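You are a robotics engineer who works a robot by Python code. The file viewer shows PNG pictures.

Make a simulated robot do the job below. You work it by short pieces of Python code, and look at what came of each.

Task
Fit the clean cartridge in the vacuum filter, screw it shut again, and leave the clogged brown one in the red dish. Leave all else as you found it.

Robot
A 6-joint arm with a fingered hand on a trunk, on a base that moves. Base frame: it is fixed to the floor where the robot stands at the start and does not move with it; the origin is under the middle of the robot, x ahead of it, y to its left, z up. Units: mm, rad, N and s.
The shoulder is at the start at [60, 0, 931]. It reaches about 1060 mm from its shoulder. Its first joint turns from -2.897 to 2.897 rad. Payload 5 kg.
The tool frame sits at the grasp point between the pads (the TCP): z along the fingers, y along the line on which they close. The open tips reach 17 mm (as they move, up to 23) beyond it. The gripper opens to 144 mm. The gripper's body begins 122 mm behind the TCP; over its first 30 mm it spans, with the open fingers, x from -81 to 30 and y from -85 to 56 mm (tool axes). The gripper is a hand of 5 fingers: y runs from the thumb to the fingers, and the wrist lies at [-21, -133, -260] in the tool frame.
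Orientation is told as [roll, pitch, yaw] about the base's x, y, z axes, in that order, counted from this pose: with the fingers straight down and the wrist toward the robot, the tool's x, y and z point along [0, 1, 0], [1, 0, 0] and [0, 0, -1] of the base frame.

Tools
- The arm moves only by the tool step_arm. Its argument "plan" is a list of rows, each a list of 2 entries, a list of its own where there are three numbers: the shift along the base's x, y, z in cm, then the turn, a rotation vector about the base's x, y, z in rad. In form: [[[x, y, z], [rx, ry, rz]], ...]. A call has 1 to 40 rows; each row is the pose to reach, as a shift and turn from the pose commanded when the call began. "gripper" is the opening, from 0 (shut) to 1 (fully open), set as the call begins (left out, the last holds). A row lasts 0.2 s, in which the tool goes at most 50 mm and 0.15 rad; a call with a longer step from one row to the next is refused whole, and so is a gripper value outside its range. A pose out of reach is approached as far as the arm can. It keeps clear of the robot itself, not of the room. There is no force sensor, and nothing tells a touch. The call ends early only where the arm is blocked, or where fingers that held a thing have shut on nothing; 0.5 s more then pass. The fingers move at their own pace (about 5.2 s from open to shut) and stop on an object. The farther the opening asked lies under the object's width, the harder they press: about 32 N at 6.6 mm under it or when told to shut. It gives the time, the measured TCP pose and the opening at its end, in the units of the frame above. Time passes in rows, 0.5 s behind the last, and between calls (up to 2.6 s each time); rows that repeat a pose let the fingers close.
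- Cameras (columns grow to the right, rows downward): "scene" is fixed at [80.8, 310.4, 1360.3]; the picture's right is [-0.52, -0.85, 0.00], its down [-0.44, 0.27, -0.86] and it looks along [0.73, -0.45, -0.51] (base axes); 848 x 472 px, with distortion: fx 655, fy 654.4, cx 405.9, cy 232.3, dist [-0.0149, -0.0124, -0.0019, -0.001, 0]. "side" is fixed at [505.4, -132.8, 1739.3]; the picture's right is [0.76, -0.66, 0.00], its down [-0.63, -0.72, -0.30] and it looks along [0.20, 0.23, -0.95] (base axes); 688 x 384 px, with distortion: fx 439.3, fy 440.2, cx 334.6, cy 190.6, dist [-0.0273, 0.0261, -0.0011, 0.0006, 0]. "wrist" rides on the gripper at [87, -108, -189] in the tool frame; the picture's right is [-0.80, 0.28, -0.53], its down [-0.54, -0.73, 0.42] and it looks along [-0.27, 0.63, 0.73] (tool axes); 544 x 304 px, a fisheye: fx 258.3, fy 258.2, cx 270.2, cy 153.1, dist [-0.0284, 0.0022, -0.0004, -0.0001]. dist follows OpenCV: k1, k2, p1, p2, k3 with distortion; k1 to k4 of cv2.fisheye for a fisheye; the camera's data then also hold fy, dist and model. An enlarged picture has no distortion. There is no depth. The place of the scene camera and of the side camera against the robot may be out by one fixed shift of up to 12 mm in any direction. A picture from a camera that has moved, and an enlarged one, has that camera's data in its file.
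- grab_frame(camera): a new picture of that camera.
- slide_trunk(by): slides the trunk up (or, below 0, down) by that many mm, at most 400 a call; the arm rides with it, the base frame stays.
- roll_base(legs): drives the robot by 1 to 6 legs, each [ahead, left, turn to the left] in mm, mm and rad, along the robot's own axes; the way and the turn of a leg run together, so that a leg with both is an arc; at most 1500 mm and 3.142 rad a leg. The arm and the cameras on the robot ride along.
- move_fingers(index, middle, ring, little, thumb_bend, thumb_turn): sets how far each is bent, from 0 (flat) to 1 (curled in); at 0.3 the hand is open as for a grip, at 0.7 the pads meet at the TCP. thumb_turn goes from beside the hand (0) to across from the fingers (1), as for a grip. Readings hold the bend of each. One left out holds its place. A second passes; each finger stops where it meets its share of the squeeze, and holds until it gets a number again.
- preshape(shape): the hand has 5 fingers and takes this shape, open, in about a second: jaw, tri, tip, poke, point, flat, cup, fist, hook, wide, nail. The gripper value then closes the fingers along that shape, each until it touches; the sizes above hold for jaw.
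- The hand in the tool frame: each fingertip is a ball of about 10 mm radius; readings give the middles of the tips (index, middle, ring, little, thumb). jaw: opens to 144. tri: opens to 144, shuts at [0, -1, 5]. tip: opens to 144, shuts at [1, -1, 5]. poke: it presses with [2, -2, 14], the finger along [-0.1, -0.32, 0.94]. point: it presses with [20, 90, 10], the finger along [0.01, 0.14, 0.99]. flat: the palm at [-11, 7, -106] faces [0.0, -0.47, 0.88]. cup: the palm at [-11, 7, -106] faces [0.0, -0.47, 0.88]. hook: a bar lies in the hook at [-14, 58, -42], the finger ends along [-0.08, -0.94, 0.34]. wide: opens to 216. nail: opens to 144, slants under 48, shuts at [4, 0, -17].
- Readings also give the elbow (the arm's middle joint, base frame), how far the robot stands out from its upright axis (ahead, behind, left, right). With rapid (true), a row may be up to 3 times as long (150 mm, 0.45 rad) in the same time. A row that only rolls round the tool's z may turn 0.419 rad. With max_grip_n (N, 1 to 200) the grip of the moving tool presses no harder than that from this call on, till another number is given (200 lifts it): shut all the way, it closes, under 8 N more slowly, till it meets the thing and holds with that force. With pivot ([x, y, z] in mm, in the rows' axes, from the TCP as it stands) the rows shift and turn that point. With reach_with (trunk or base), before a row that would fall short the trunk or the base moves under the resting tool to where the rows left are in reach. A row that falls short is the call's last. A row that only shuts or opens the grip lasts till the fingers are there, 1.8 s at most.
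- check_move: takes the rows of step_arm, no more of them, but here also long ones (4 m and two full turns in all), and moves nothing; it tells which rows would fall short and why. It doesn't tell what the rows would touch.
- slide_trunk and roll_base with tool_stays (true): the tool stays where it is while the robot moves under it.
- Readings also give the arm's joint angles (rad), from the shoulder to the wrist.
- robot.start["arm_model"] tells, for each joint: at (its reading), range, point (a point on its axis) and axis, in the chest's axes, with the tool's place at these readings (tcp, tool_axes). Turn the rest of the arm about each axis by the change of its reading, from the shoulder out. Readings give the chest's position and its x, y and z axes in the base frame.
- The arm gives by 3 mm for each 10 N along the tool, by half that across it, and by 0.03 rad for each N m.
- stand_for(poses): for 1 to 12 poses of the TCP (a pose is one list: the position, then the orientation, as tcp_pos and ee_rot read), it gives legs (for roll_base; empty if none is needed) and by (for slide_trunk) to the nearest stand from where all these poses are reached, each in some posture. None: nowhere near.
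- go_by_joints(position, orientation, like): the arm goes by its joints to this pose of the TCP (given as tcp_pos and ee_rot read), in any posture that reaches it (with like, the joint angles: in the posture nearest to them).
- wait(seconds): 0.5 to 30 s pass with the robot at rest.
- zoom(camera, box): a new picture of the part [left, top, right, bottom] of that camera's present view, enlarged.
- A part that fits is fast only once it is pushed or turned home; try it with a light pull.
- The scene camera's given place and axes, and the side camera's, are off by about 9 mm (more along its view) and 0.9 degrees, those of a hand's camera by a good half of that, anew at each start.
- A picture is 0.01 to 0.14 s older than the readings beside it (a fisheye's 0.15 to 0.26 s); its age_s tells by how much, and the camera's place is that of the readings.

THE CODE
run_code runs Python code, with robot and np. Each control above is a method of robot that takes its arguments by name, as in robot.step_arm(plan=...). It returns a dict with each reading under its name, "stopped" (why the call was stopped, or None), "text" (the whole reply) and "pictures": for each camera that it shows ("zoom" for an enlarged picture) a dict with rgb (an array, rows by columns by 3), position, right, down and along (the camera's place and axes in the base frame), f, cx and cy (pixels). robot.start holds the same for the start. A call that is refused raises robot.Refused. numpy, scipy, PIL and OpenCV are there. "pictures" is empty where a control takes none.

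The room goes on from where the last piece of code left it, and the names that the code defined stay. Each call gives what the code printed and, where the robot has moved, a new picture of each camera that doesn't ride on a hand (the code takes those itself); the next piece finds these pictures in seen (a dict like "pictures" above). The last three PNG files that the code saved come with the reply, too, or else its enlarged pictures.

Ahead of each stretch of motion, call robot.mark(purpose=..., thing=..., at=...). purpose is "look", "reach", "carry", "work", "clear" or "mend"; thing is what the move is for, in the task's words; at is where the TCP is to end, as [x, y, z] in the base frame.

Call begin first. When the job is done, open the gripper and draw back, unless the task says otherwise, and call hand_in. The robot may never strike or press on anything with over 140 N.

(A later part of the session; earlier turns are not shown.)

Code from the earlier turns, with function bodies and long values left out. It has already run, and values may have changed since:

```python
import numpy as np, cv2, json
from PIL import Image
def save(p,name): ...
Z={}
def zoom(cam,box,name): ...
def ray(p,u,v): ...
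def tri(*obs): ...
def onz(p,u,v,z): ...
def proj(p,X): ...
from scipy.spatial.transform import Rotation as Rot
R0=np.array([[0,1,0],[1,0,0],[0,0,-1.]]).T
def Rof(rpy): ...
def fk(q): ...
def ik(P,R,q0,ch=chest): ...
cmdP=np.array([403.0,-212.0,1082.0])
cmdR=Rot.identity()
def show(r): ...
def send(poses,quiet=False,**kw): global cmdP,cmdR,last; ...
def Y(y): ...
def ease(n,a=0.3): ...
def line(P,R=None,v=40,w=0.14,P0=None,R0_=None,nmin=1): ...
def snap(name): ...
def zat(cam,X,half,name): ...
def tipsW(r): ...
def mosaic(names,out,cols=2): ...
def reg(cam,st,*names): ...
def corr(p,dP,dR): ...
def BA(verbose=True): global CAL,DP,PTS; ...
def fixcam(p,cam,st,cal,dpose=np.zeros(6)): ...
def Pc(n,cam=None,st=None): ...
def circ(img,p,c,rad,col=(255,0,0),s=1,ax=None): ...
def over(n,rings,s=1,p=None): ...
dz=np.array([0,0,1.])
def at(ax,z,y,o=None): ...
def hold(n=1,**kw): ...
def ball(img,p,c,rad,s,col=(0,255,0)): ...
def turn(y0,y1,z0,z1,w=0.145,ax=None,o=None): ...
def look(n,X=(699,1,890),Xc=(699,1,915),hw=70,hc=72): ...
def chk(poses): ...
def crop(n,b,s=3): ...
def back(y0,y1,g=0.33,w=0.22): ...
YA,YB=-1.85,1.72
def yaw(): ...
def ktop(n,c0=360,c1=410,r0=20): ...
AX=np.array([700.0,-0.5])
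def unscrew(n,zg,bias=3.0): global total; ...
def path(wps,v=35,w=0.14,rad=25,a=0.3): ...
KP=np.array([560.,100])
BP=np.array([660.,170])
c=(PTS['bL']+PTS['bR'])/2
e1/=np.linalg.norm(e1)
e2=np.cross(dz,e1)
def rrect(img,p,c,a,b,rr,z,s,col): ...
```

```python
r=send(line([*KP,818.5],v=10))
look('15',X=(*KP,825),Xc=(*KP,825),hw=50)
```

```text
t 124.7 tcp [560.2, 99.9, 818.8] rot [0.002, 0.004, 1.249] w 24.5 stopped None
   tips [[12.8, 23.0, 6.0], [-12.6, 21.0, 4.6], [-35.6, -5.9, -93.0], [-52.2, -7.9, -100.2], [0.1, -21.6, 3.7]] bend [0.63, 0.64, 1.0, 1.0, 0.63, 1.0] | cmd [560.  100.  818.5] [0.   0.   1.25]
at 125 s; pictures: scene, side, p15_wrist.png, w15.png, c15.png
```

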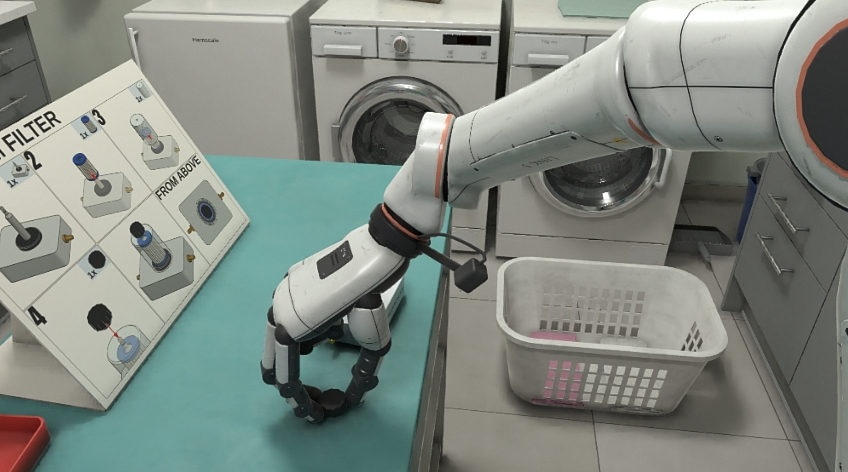

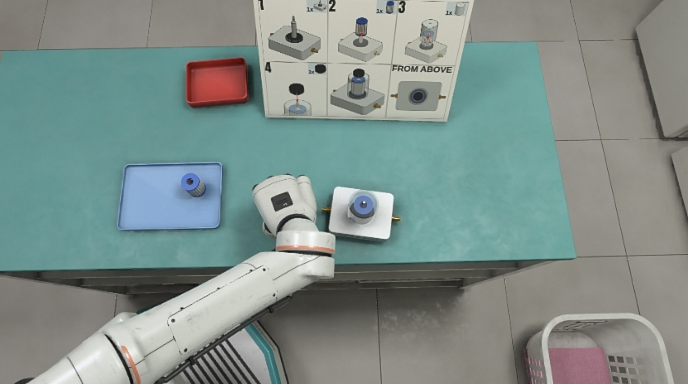

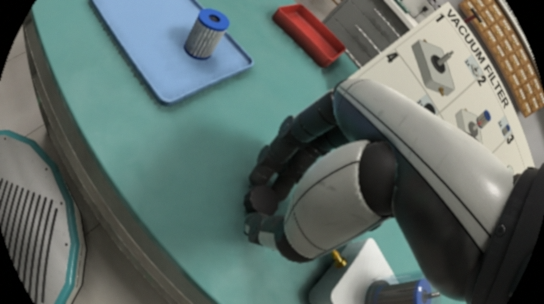

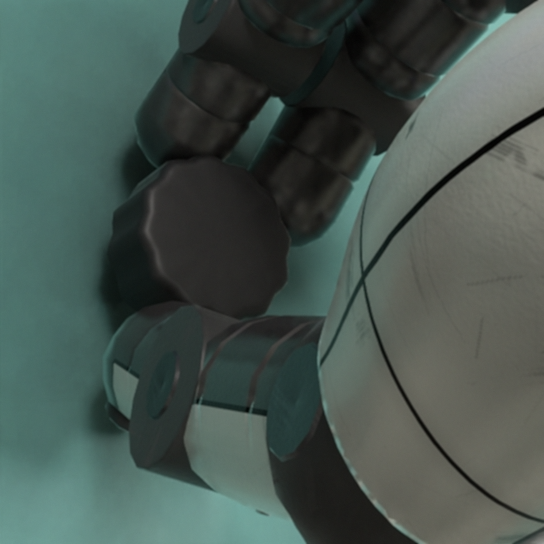

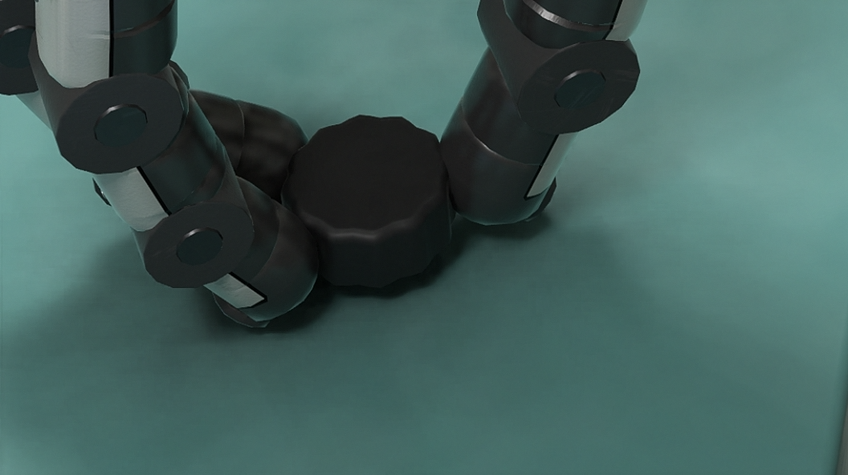

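```python
def shift(a,b,box,m=130):
    A=cv2.cvtColor(Z[a]['rgb'],cv2.COLOR_RGB2GRAY).astype(np.float32);B=cv2.cvtColor(Z[b]['rgb'],cv2.COLOR_RGB2GRAY).astype(np.float32)
    R=cv2.matchTemplate(B,A[box[1]:box[3],box[0]:box[2]],cv2.TM_CCOEFF_NORMED);_,mx,_,(x,y)=cv2.minMaxLoc(R)
    f=lambda a,b,c:(a-c)/(2*(a-2*b+c))
    try: return np.array([x+f(*R[y,x-1:x+2])-box[0],y+f(*R[y-1:y+2,x])-box[1]]),round(mx,2)
    except Exception: return np.array([x-box[0],y-box[1]]),round(mx,2)
X=np.array([562.4,101.9,844.5]);print(shift('c14','c15',(280,0,440,140)),proj(Pc('c15'),X-26.5*dz)-proj(Pc('c14'),X))
zat('wrist',[464,279,830],40,'w15_c');zat('wrist',[655,455,815],45,'w15_d');reg('wrist','p15','w15_c','w15_d')
zoom('side',[305,175,420,245],'s15');reg('side','p15','s15')
mosaic(['w15_c','w15_d'],'m1.png')
```

```text
(array([ 11.789, 108.033], dtype=float32), 0.98) [  9.238 103.721]
s15 {'position': array([ 505.4, -132.8, 1739.3]), 'right': array([ 0.755, -0.655,  0.   ]), 'down': array([-0.626, -0.721, -0.298]), 'along': array([ 0.196,  0.225, -0.955]), 'f': 2399.6, 'cx': 191.3, 'cy': 85.1, 'age_s': 0.106}
at 125 s; pictures: w15_d.png, s15.png, m1.png
```

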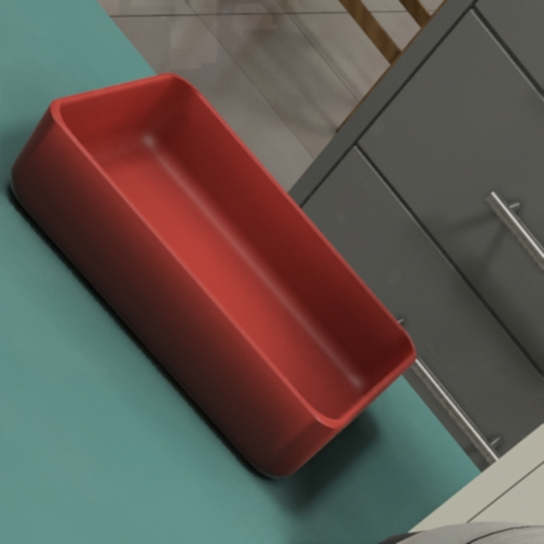

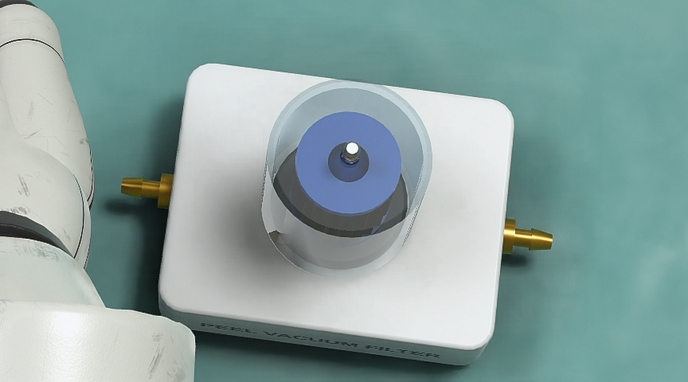

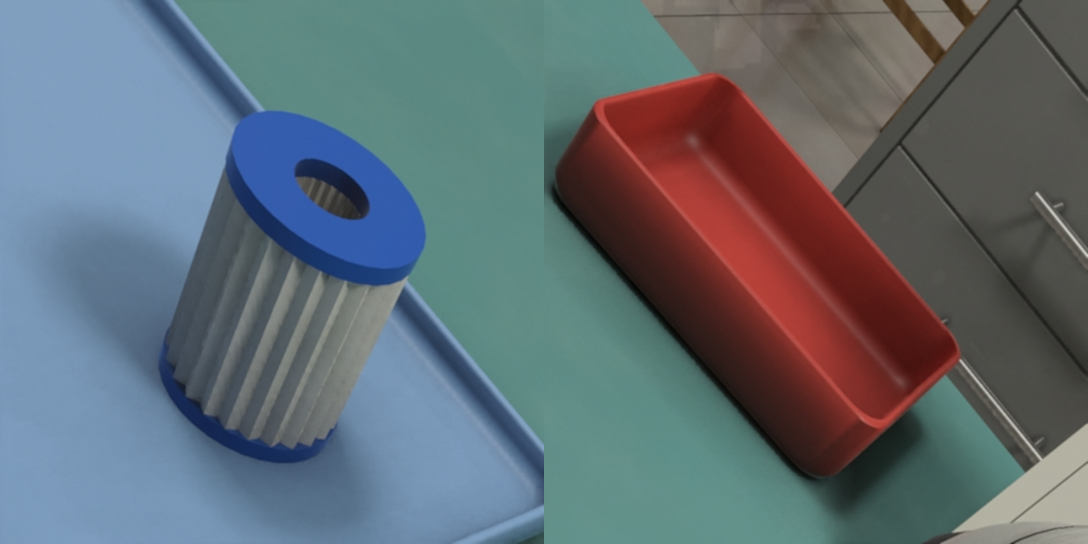

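```python
r=send([(np.array([*KP,816.0]),cmdR)])
look('16',X=(*KP,825),Xc=(*KP,825),hw=50)
X=np.array([562.,101.9,817.5]);print(shift('c15','c16',(290,105,450,240)),proj(Pc('c15'),X-2.5*dz)-proj(Pc('c14'),X))
```

```text
t 125.4 tcp [559.2, 100.6, 817.5] rot [0.002, 0.003, 1.249] w 24.8 stopped None
   tips [[12.9, 22.0, 6.9], [-12.8, 21.7, 4.9], [-35.6, -5.9, -93.0], [-52.2, -7.9, -100.2], [0.1, -21.6, 3.7]] bend [0.63, 0.65, 1.0, 1.0, 0.63, 1.0] | cmd [560. 100. 816.] [0.   0.   1.25]
(array([2.299, 3.649], dtype=float32), 0.99) [0.851 9.574]
at 125 s; pictures: scene, side, p16_wrist.png, w16.png, c16.png
```

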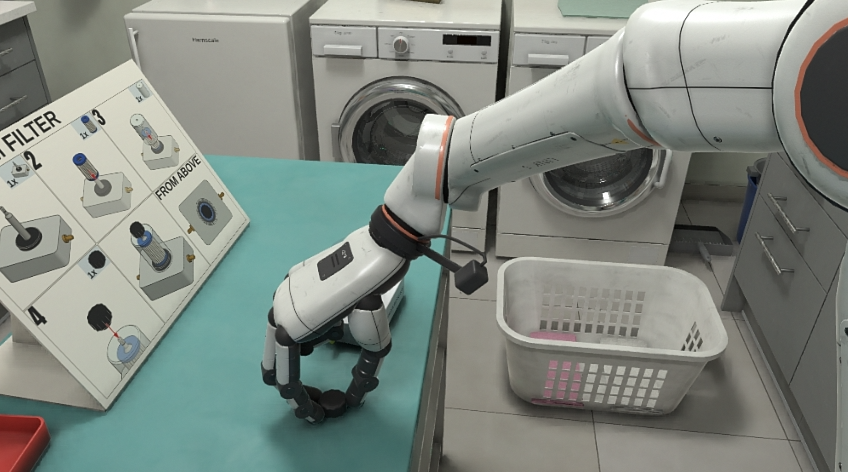

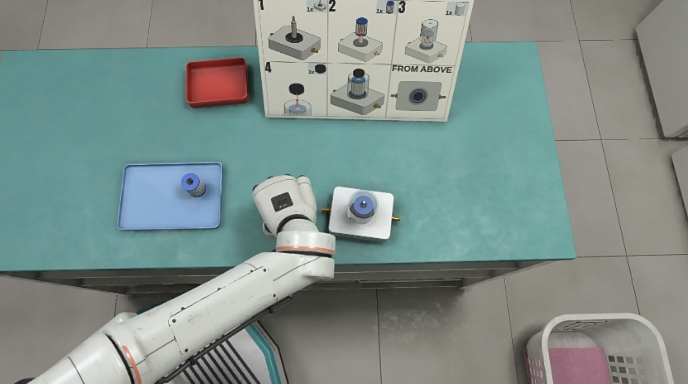

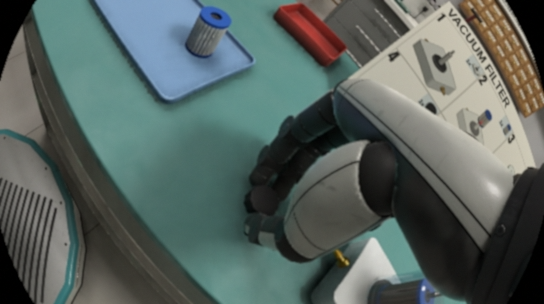

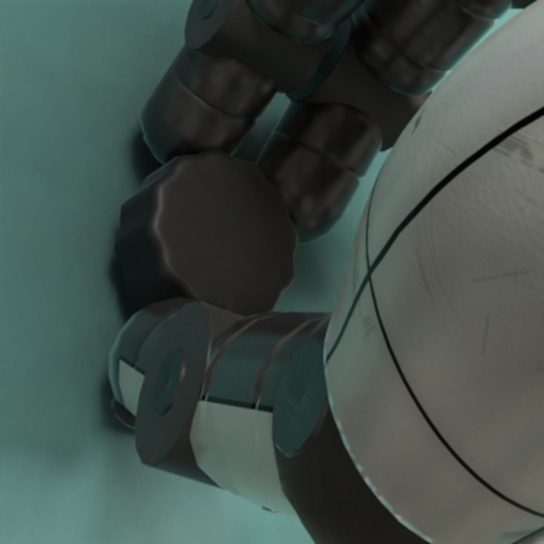

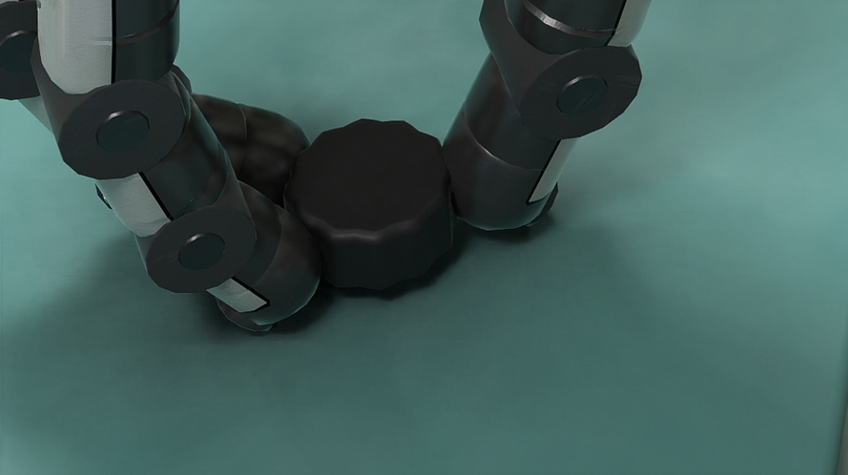

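```python
robot.mark(purpose='clear',thing='knob of the vacuum filter',at=[560,100,900])
r=send([(cmdP.copy(),cmdR)],gripper=0.3)
robot.mark(purpose='reach',thing='clear bowl of the vacuum filter',at=[700,-1.5,890])
YW=1.25
r=send(path([([*KP,900],YW),([610,62,958],YW),(at(AX,958,YW),YW),(at(AX,890,YW),YW)],rad=22),gripper=0.57)
look('17')
zat('scene',(*KP,825),72,'k17');reg('scene','p17','k17')
```

```text
t 126.9 tcp [559.0, 100.3, 817.4] rot [0.001, 0.004, 1.249] w 48.2 stopped None
   tips [[12.4, 35.4, 5.5], [-11.9, 31.1, 4.4], [-34.8, -11.0, -80.7], [-51.4, -12.5, -88.6], [0.0, -36.1, 4.1]] bend [0.56, 0.58, 0.96, 0.97, 0.57, 1.0] | cmd [560. 100. 816.] [0.   0.   1.25]
t 130.0 tcp [698.4, -1.5, 891.4] rot [0.003, 0.004, 1.249] w 80.7 stopped None
   tips [[13.4, 51.2, 6.4], [-13.4, 51.1, 6.0], [-36.0, -10.3, -78.7], [-51.9, -12.2, -88.0], [0.1, -52.8, 4.1]] bend [0.47, 0.47, 0.95, 0.96, 0.48, 1.0] | cmd [699.6  -1.6 890. ] [0.   0.   1.25]
at 130 s; pictures: scene, side, w17.png, c17.png, k17.png
```

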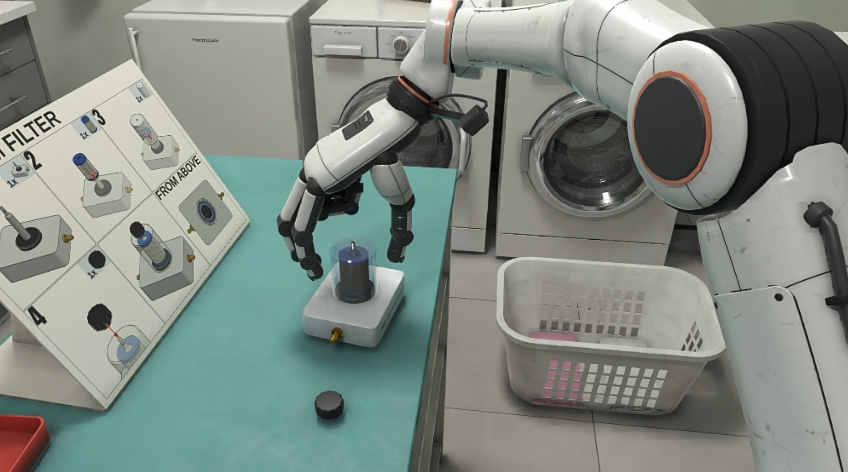

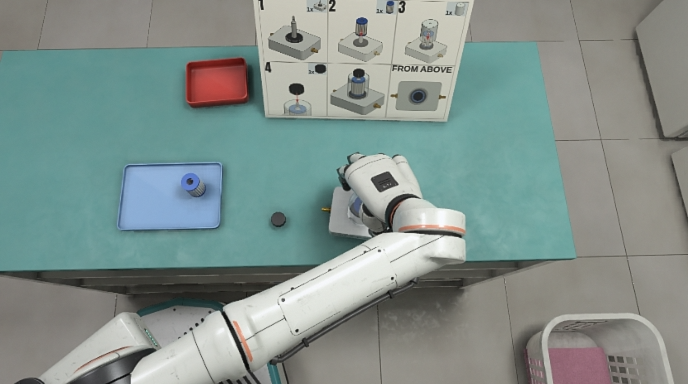

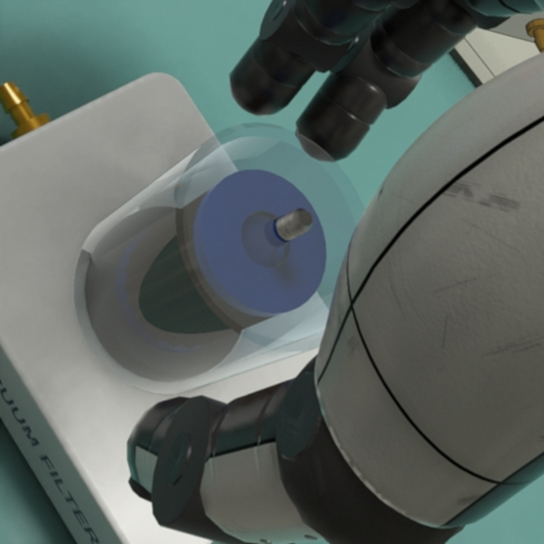

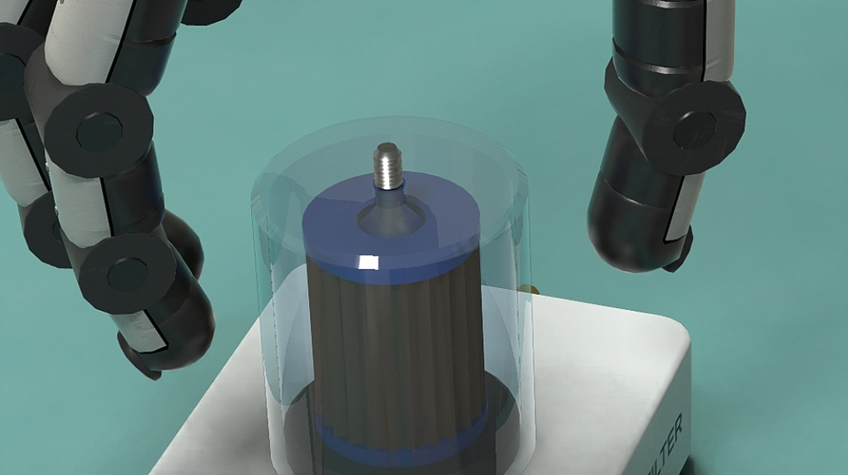

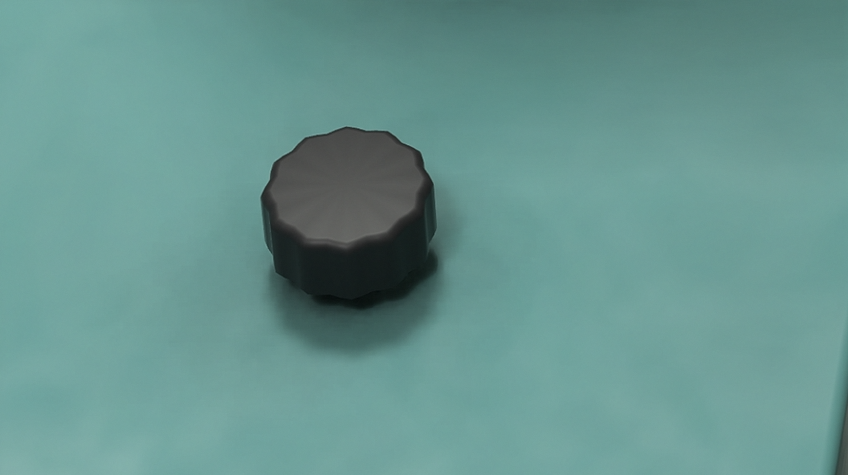

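```python
print('stud',tri((Pc('c17'),387,148),(Pc('w17'),303,219.5),(Pc('s15'),352,149)))
r=hold(1,gripper=0.0,max_grip_n=12)
look('18')
```

```text
stud (array([699.6,  -0.7, 913.2]), [0.5, 0.7, 0.3])
t 131.9 tcp [698.7, -1.0, 891.7] rot [0.002, 0.002, 1.251] w 50.7 stopped None
   tips [[12.2, 33.8, 5.4], [-12.9, 35.2, 6.4], [-35.0, -10.5, -84.7], [-51.0, -9.8, -93.6], [-0.3, -38.3, 3.7]] bend [0.56, 0.56, 0.98, 0.99, 0.56, 1.0] | cmd [699.6  -1.6 890. ] [0.   0.   1.25]
at 132 s; pictures: scene, side, p18_wrist.png, w18.png, c18.png
```

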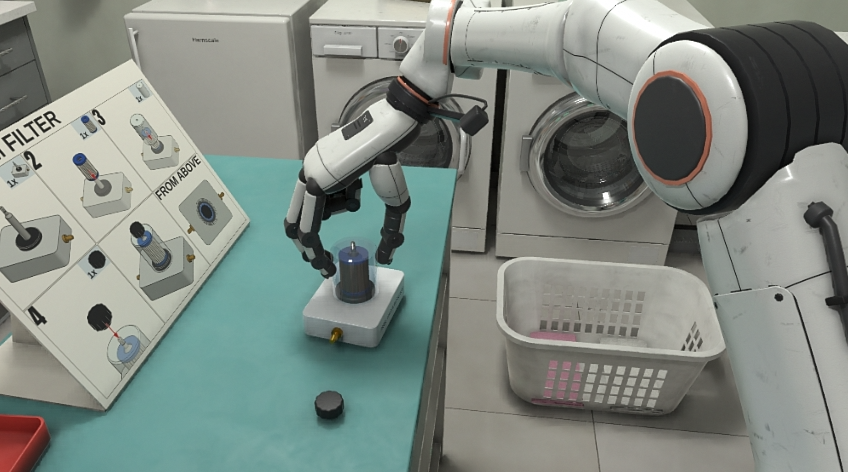

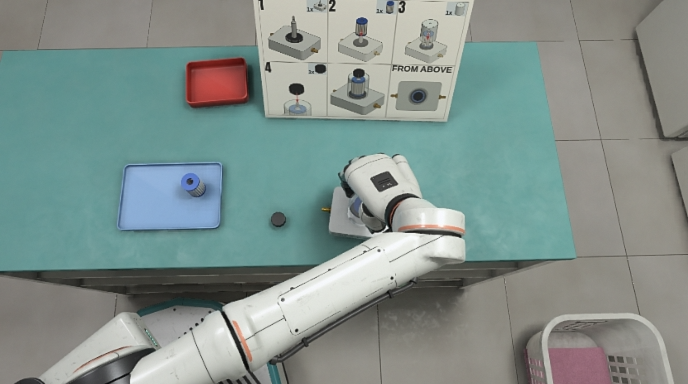

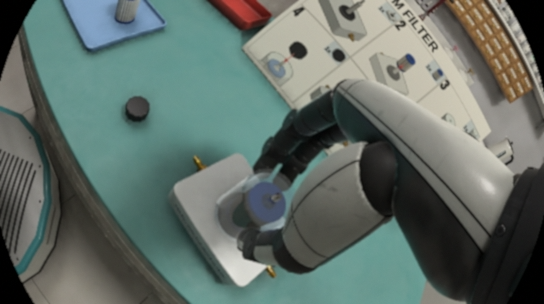

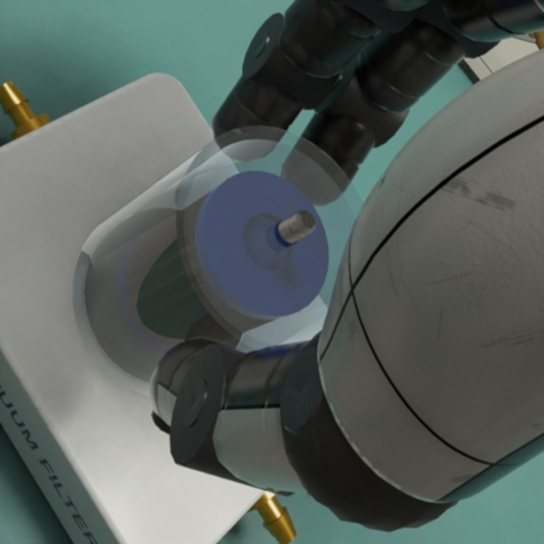

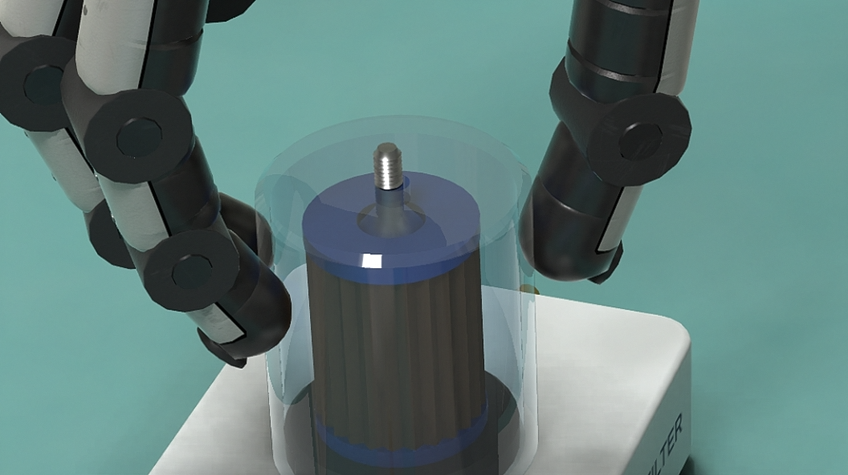

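```python
robot.mark(purpose='carry',thing='clear bowl of the vacuum filter',at=[660,170,853])
r=send(line(cmdP+14*dz,v=6))
look('19')
```

```text
t 133.0 tcp [699.5, -0.8, 903.4] rot [0.002, 0.005, 1.249] w 50.2 stopped None
   tips [[12.2, 35.4, 5.6], [-12.9, 35.2, 6.4], [-35.6, -6.9, -93.0], [-53.0, -7.7, -99.3], [-0.3, -38.3, 3.7]] bend [0.56, 0.56, 1.0, 1.0, 0.56, 1.0] | cmd [699.6  -1.6 904. ] [0.   0.   1.25]
at 133 s; pictures: scene, side, p19_wrist.png, w19.png, c19.png
```

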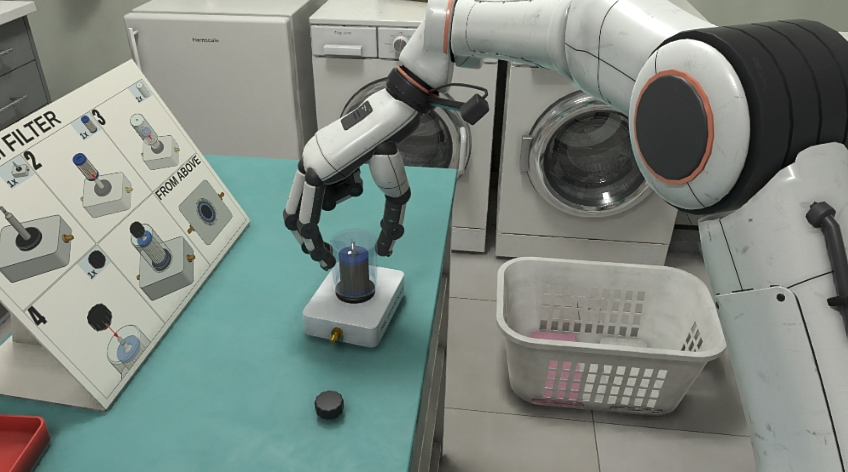

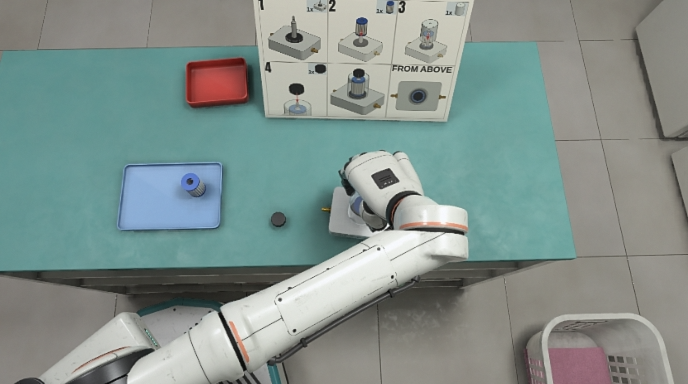

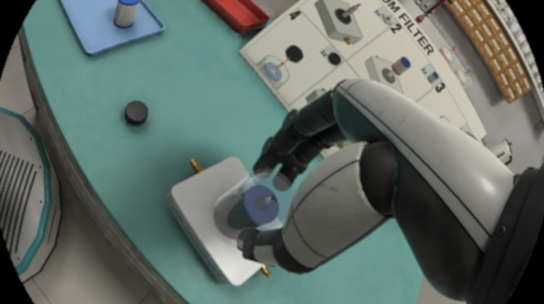

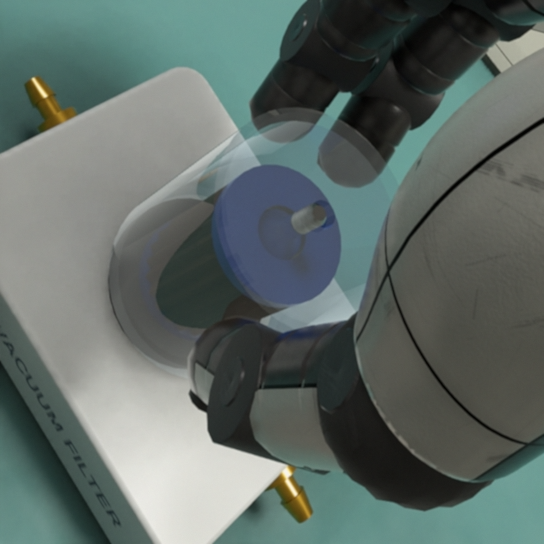

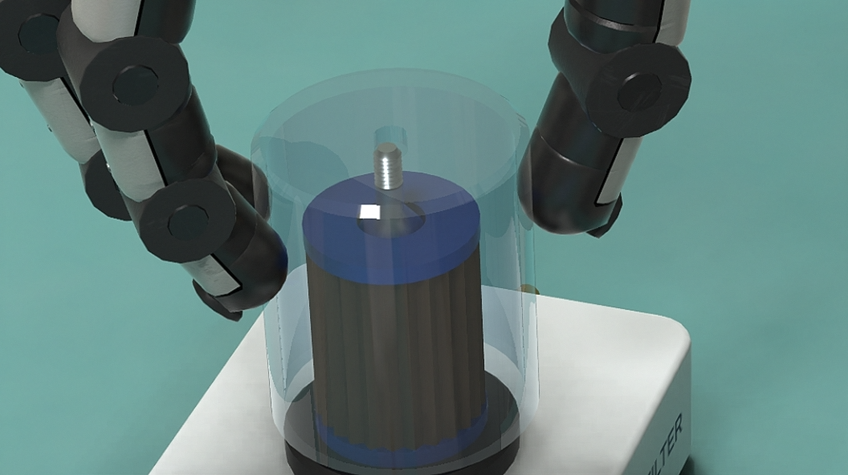

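```python
P=cmdP.copy()
r=send(path([([P[0],P[1],1000],YW),([*BP,1000],YW),([*BP,853.5],YW)],v=30,rad=20))
look('20',X=(*BP,840),Xc=(*BP,840))
zat('scene',(699,1,915),72,'k20');reg('scene','p20','k20')
```

```text
t 137.4 tcp [660.1, 170.7, 854.5] rot [0.002, 0.003, 1.249] w 50.2 stopped None
   tips [[12.2, 34.7, 5.9], [-12.8, 34.1, 4.3], [-35.1, -5.9, -93.3], [-53.0, -7.7, -99.3], [-0.3, -38.3, 3.7]] bend [0.57, 0.57, 1.0, 1.0, 0.55, 1.0] | cmd [660.  170.  853.5] [0.   0.   1.25]
at 137 s; pictures: scene, side, w20.png, c20.png, k20.png
```

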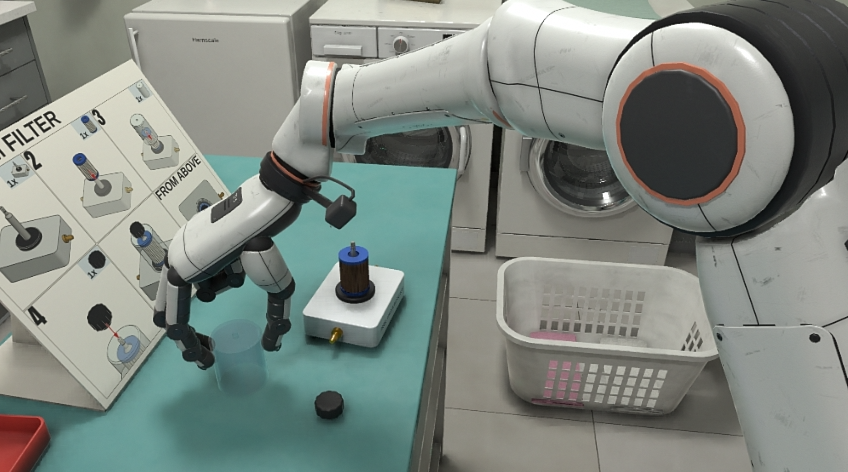

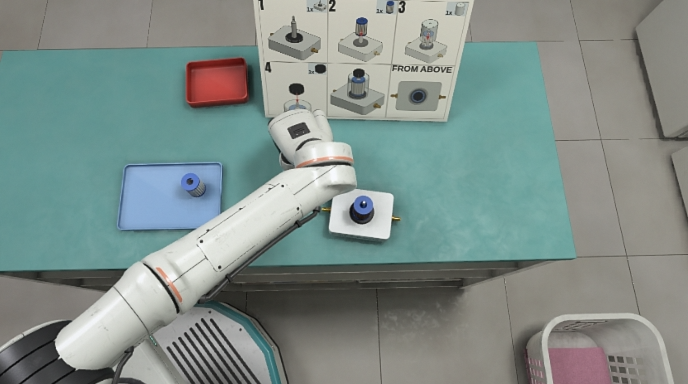

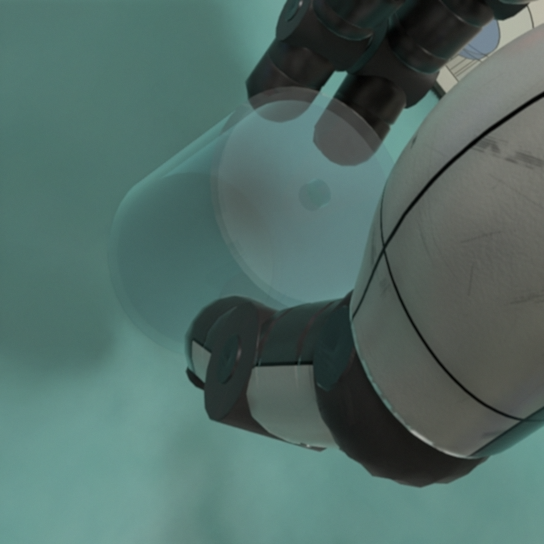

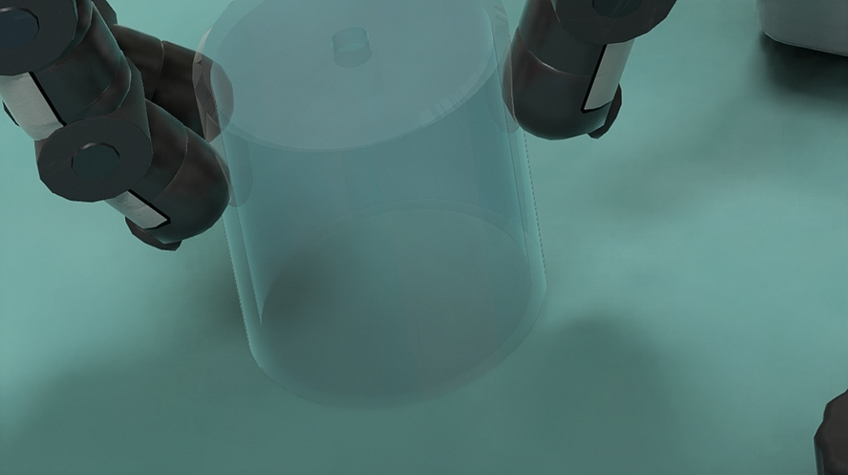

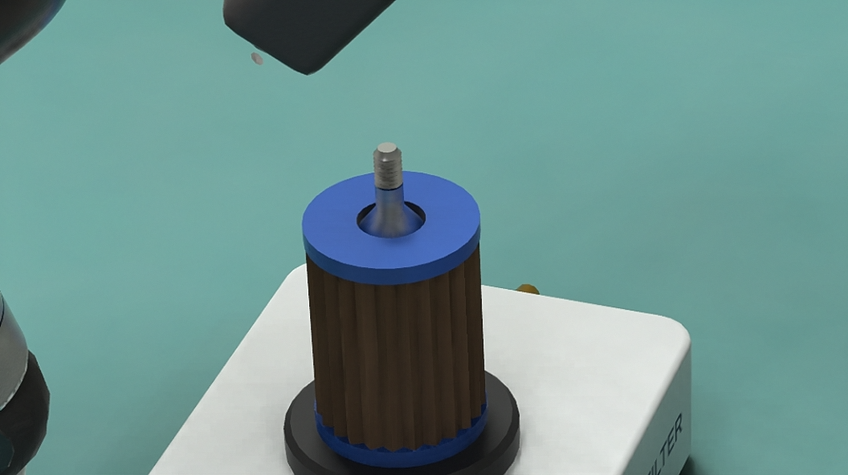

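```python
hb=tri((Pc('c20'),351,40),(Pc('w20'),319,191));print(hb)
assert hb[0][2]<869
robot.mark(purpose='clear',thing='clear bowl of the vacuum filter',at=[660,170,920])
r=send([(cmdP.copy(),cmdR)],gripper=0.5)
robot.mark(purpose='reach',thing='clogged brown cartridge',at=[699.5,-1.5,887])
r=send(path([([*BP,915],YW),([672,120,955],YW),(at(AX,955,YW),YW),(at(AX,887,YW),YW)],rad=22))
look('21')
zat('scene',(*BP,850),72,'k21');reg('scene','p21','k21')
print('dish rim',[tri((Pc('s_d'),*a),(Pc('w15_d'),*b),(Pc('w5_d'),*c)) for a,b,c in[((180,97),(174,75),(266,181)),((491,74),(414,353),(396,390)),((497,285),(331,426),(267,397)),((180,311),(53,103),(127,159))]])
```

```text
(array([661.4, 170.6, 867.7]), [0.2, 0.2])
t 139.0 tcp [660.4, 171.4, 853.5] rot [0.002, 0.005, 1.249] w 71.6 stopped None
   tips [[12.9, 44.7, 5.9], [-12.9, 45.9, 5.3], [-34.9, -11.1, -79.0], [-51.9, -11.2, -87.9], [-0.1, -46.7, 4.3]] bend [0.5, 0.5, 0.95, 0.96, 0.5, 1.0] | cmd [660.  170.  853.5] [0.   0.   1.25]
t 141.9 tcp [700.4, -1.9, 886.8] rot [0.004, 0.005, 1.249] w 71.7 stopped None
   tips [[12.9, 44.7, 5.9], [-12.9, 45.9, 5.3], [-34.7, -10.1, -77.9], [-51.9, -11.2, -87.9], [-0.1, -46.7, 4.3]] bend [0.5, 0.5, 0.95, 0.96, 0.5, 1.0] | cmd [699.6  -1.6 887. ] [0.   0.   1.25]
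dish rim [(array([629.2, 541.2, 826.7]), [1.4, 0.8, 1.0]), (array([738.9, 460.6, 829.2]), [0.8, 1.7, 1.8]), (array([680.5, 376.2, 830. ]), [1.3, 0.9, 0.7]), (array([570.9, 453.6, 829.9]), [0.4, 0.4, 0.7])]
at 142 s; pictures: scene, side, w21.png, c21.png, k21.png
```

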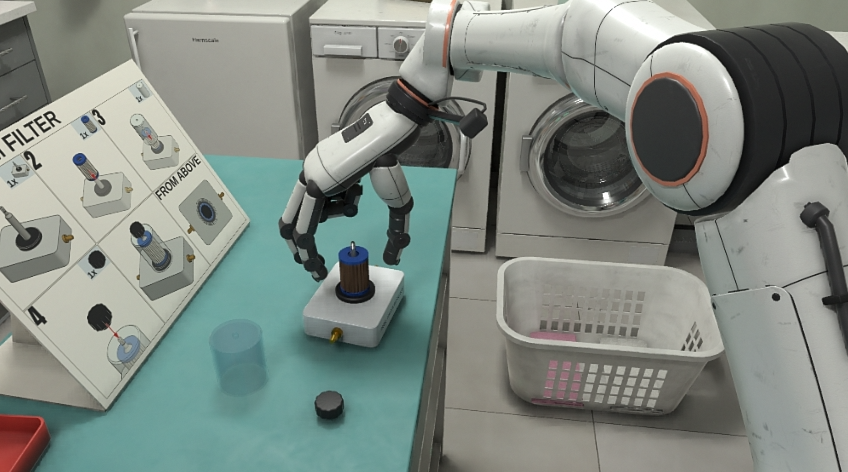

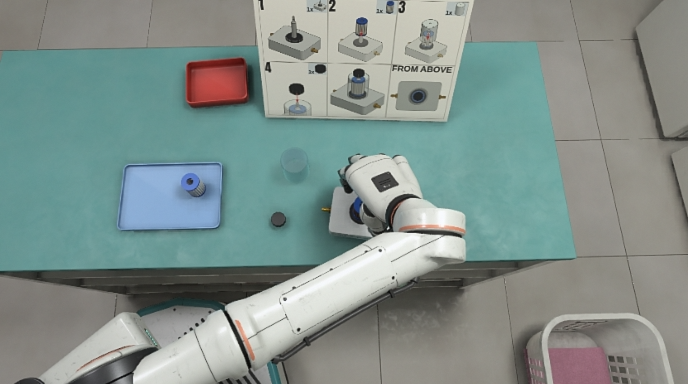

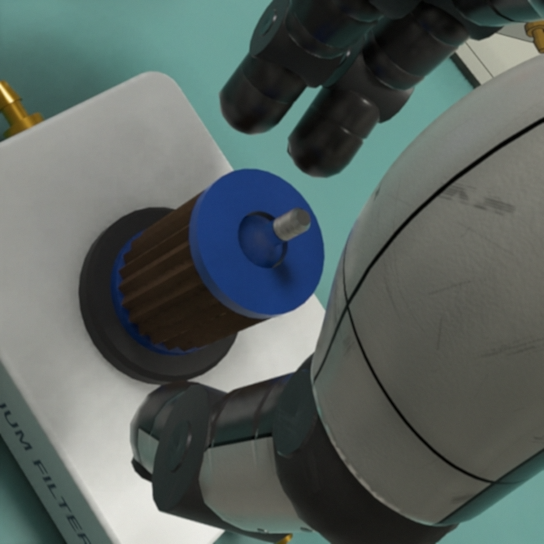

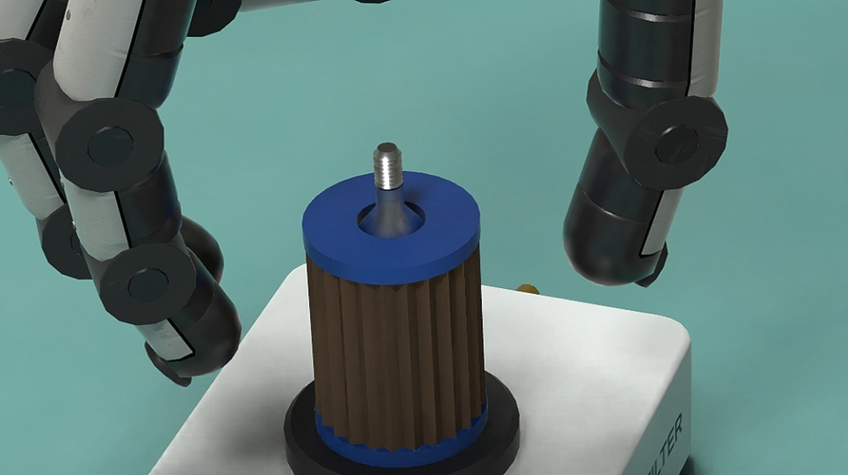

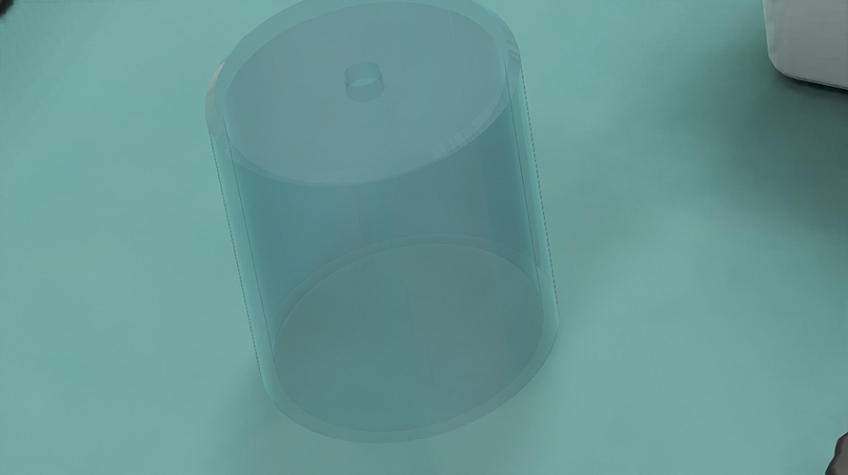

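```python
from scipy.spatial import cKDTree
a,b=np.meshgrid(np.linspace(0,1,80),np.linspace(0,1,60));SH=cKDTree(PTS['shL']+a.reshape(-1,1)*(PTS['shR']-PTS['shL'])+b.reshape(-1,1)*(PTS['shT']-PTS['shR']))
HB=np.array([[x,y,z] for x in(-82,-40,0,34) for y in(-90,-40,0,40,80) for z in(-184,-140,-100,-50)]+[[x,y,z] for x in(-25,25) for y in(-55,55) for z in(-20,16,45)])
def clear(ps): return min(SH.query(p+HB@(R.as_matrix()@R0).T)[0].min() for p,R in ps)
DPo=np.array([646.,464])
r=hold(1,gripper=0.0,max_grip_n=10)
look('22')
P=cmdP.copy()
robot.mark(purpose='carry',thing='clogged brown cartridge',at=[646,464,846])
r=send(line(P+30*dz,v=12))
zat('scene',(699,1,915),72,'k22');reg('scene','p22','k22')
ps=path([([P[0],P[1],990],YW),([575,320,975],0.85),([*DPo,930],0.7),([*DPo,856],0.7)],v=35,rad=24);print(len(ps),clear(ps))
```

```text
t 144.2 tcp [700.5, -1.5, 887.1] rot [0.004, 0.003, 1.249] w 30.4 stopped None
   tips [[11.9, 24.1, 6.0], [-11.9, 24.2, 6.3], [-35.1, -9.6, -84.1], [-50.8, -8.9, -94.5], [0.0, -27.9, 4.4]] bend [0.62, 0.62, 0.98, 0.99, 0.61, 1.0] | cmd [699.6  -1.6 887. ] [0.   0.   1.25]
t 145.4 tcp [701.0, -1.5, 917.0] rot [0.004, 0.002, 1.251] w 30.2 stopped None
   tips [[11.9, 24.1, 6.0], [-11.9, 24.2, 6.3], [-34.5, -6.9, -92.9], [-51.6, -6.3, -100.0], [0.3, -26.6, 4.3]] bend [0.62, 0.62, 1.0, 1.0, 0.61, 1.0] | cmd [699.6  -1.6 917. ] [0.   0.   1.25]
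27 25.136152959577352
at 145 s; pictures: scene, side, w22.png, c22.png, k22.png
```

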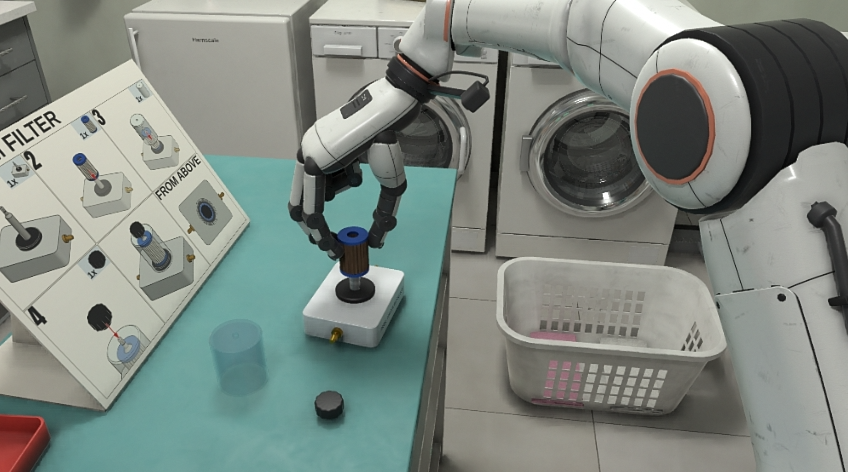

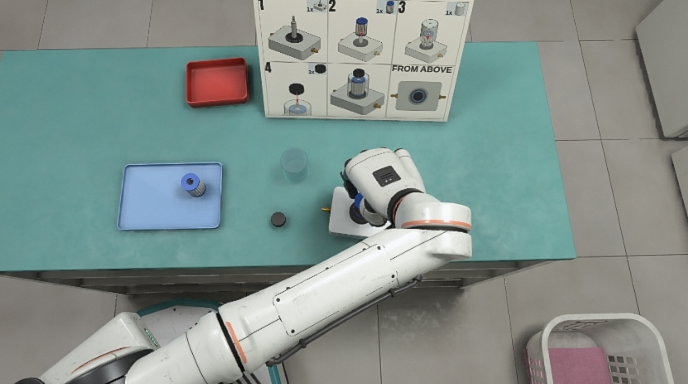

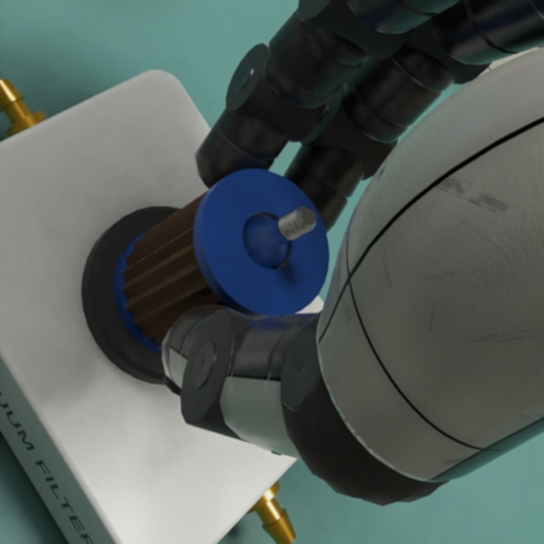

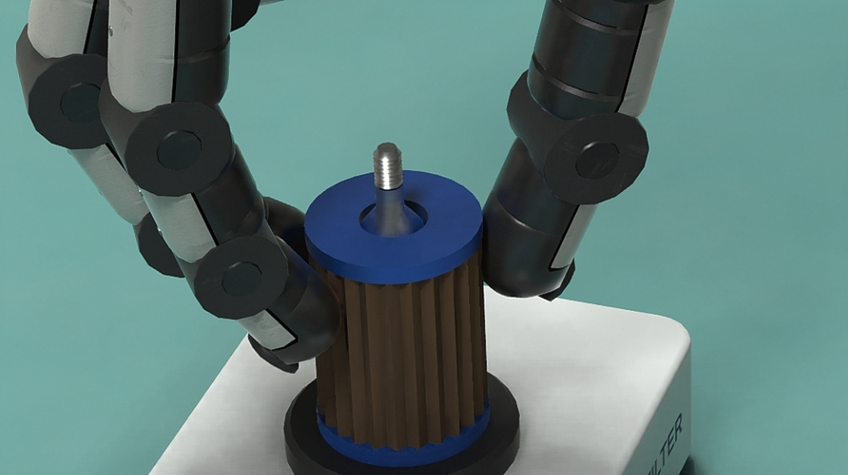

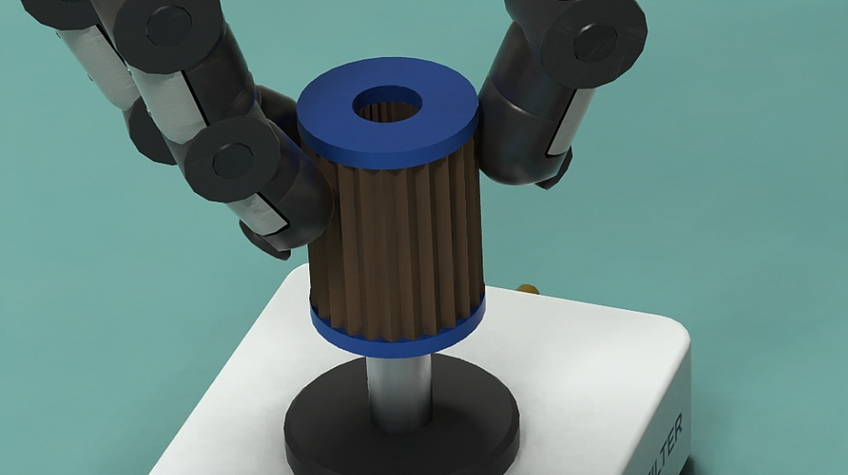

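```python
DPo=np.array([640.,468])
ps=path([([P[0],P[1],990],YW),([565,350,975],0.85),([*DPo,925],0.8),([*DPo,846],0.8)],v=35,rad=24);print(len(ps),clear(ps));c=chk(ps);print(c)
assert clear(ps)>25 and 'every row' in c
r=send(ps)
snap('p23');zat('wrist',(*DPo,820),80,'w23');zat('side',(*DPo,820),58,'s23');reg('wrist','p23','w23');reg('side','p23','s23')
```

```text
28 40.06442211724494
every row is in reach
fingertips at the last pose, as now bent (base frame): [[648.0, 494.0, 840.0], [665.0, 477.0, 840.0], [660.0, 439.0, 939.0], [672.0, 427.0, 946.0], [621.0, 449.0, 842.0]]
t 151.3 tcp [641.2, 467.8, 847.8] rot [-0.001, 0.001, 0.797] w 30.4 stopped None
   tips [[12.4, 23.9, 5.1], [-12.4, 22.2, 5.3], [-34.5, -6.9, -92.9], [-51.6, -6.3, -100.0], [0.3, -27.7, 3.4]] bend [0.62, 0.63, 1.0, 1.0, 0.61, 1.0] | cmd [640. 468. 846.] [0.  0.  0.8]
at 151 s; pictures: scene, side, p23_wrist.png, w23.png, s23.png
```

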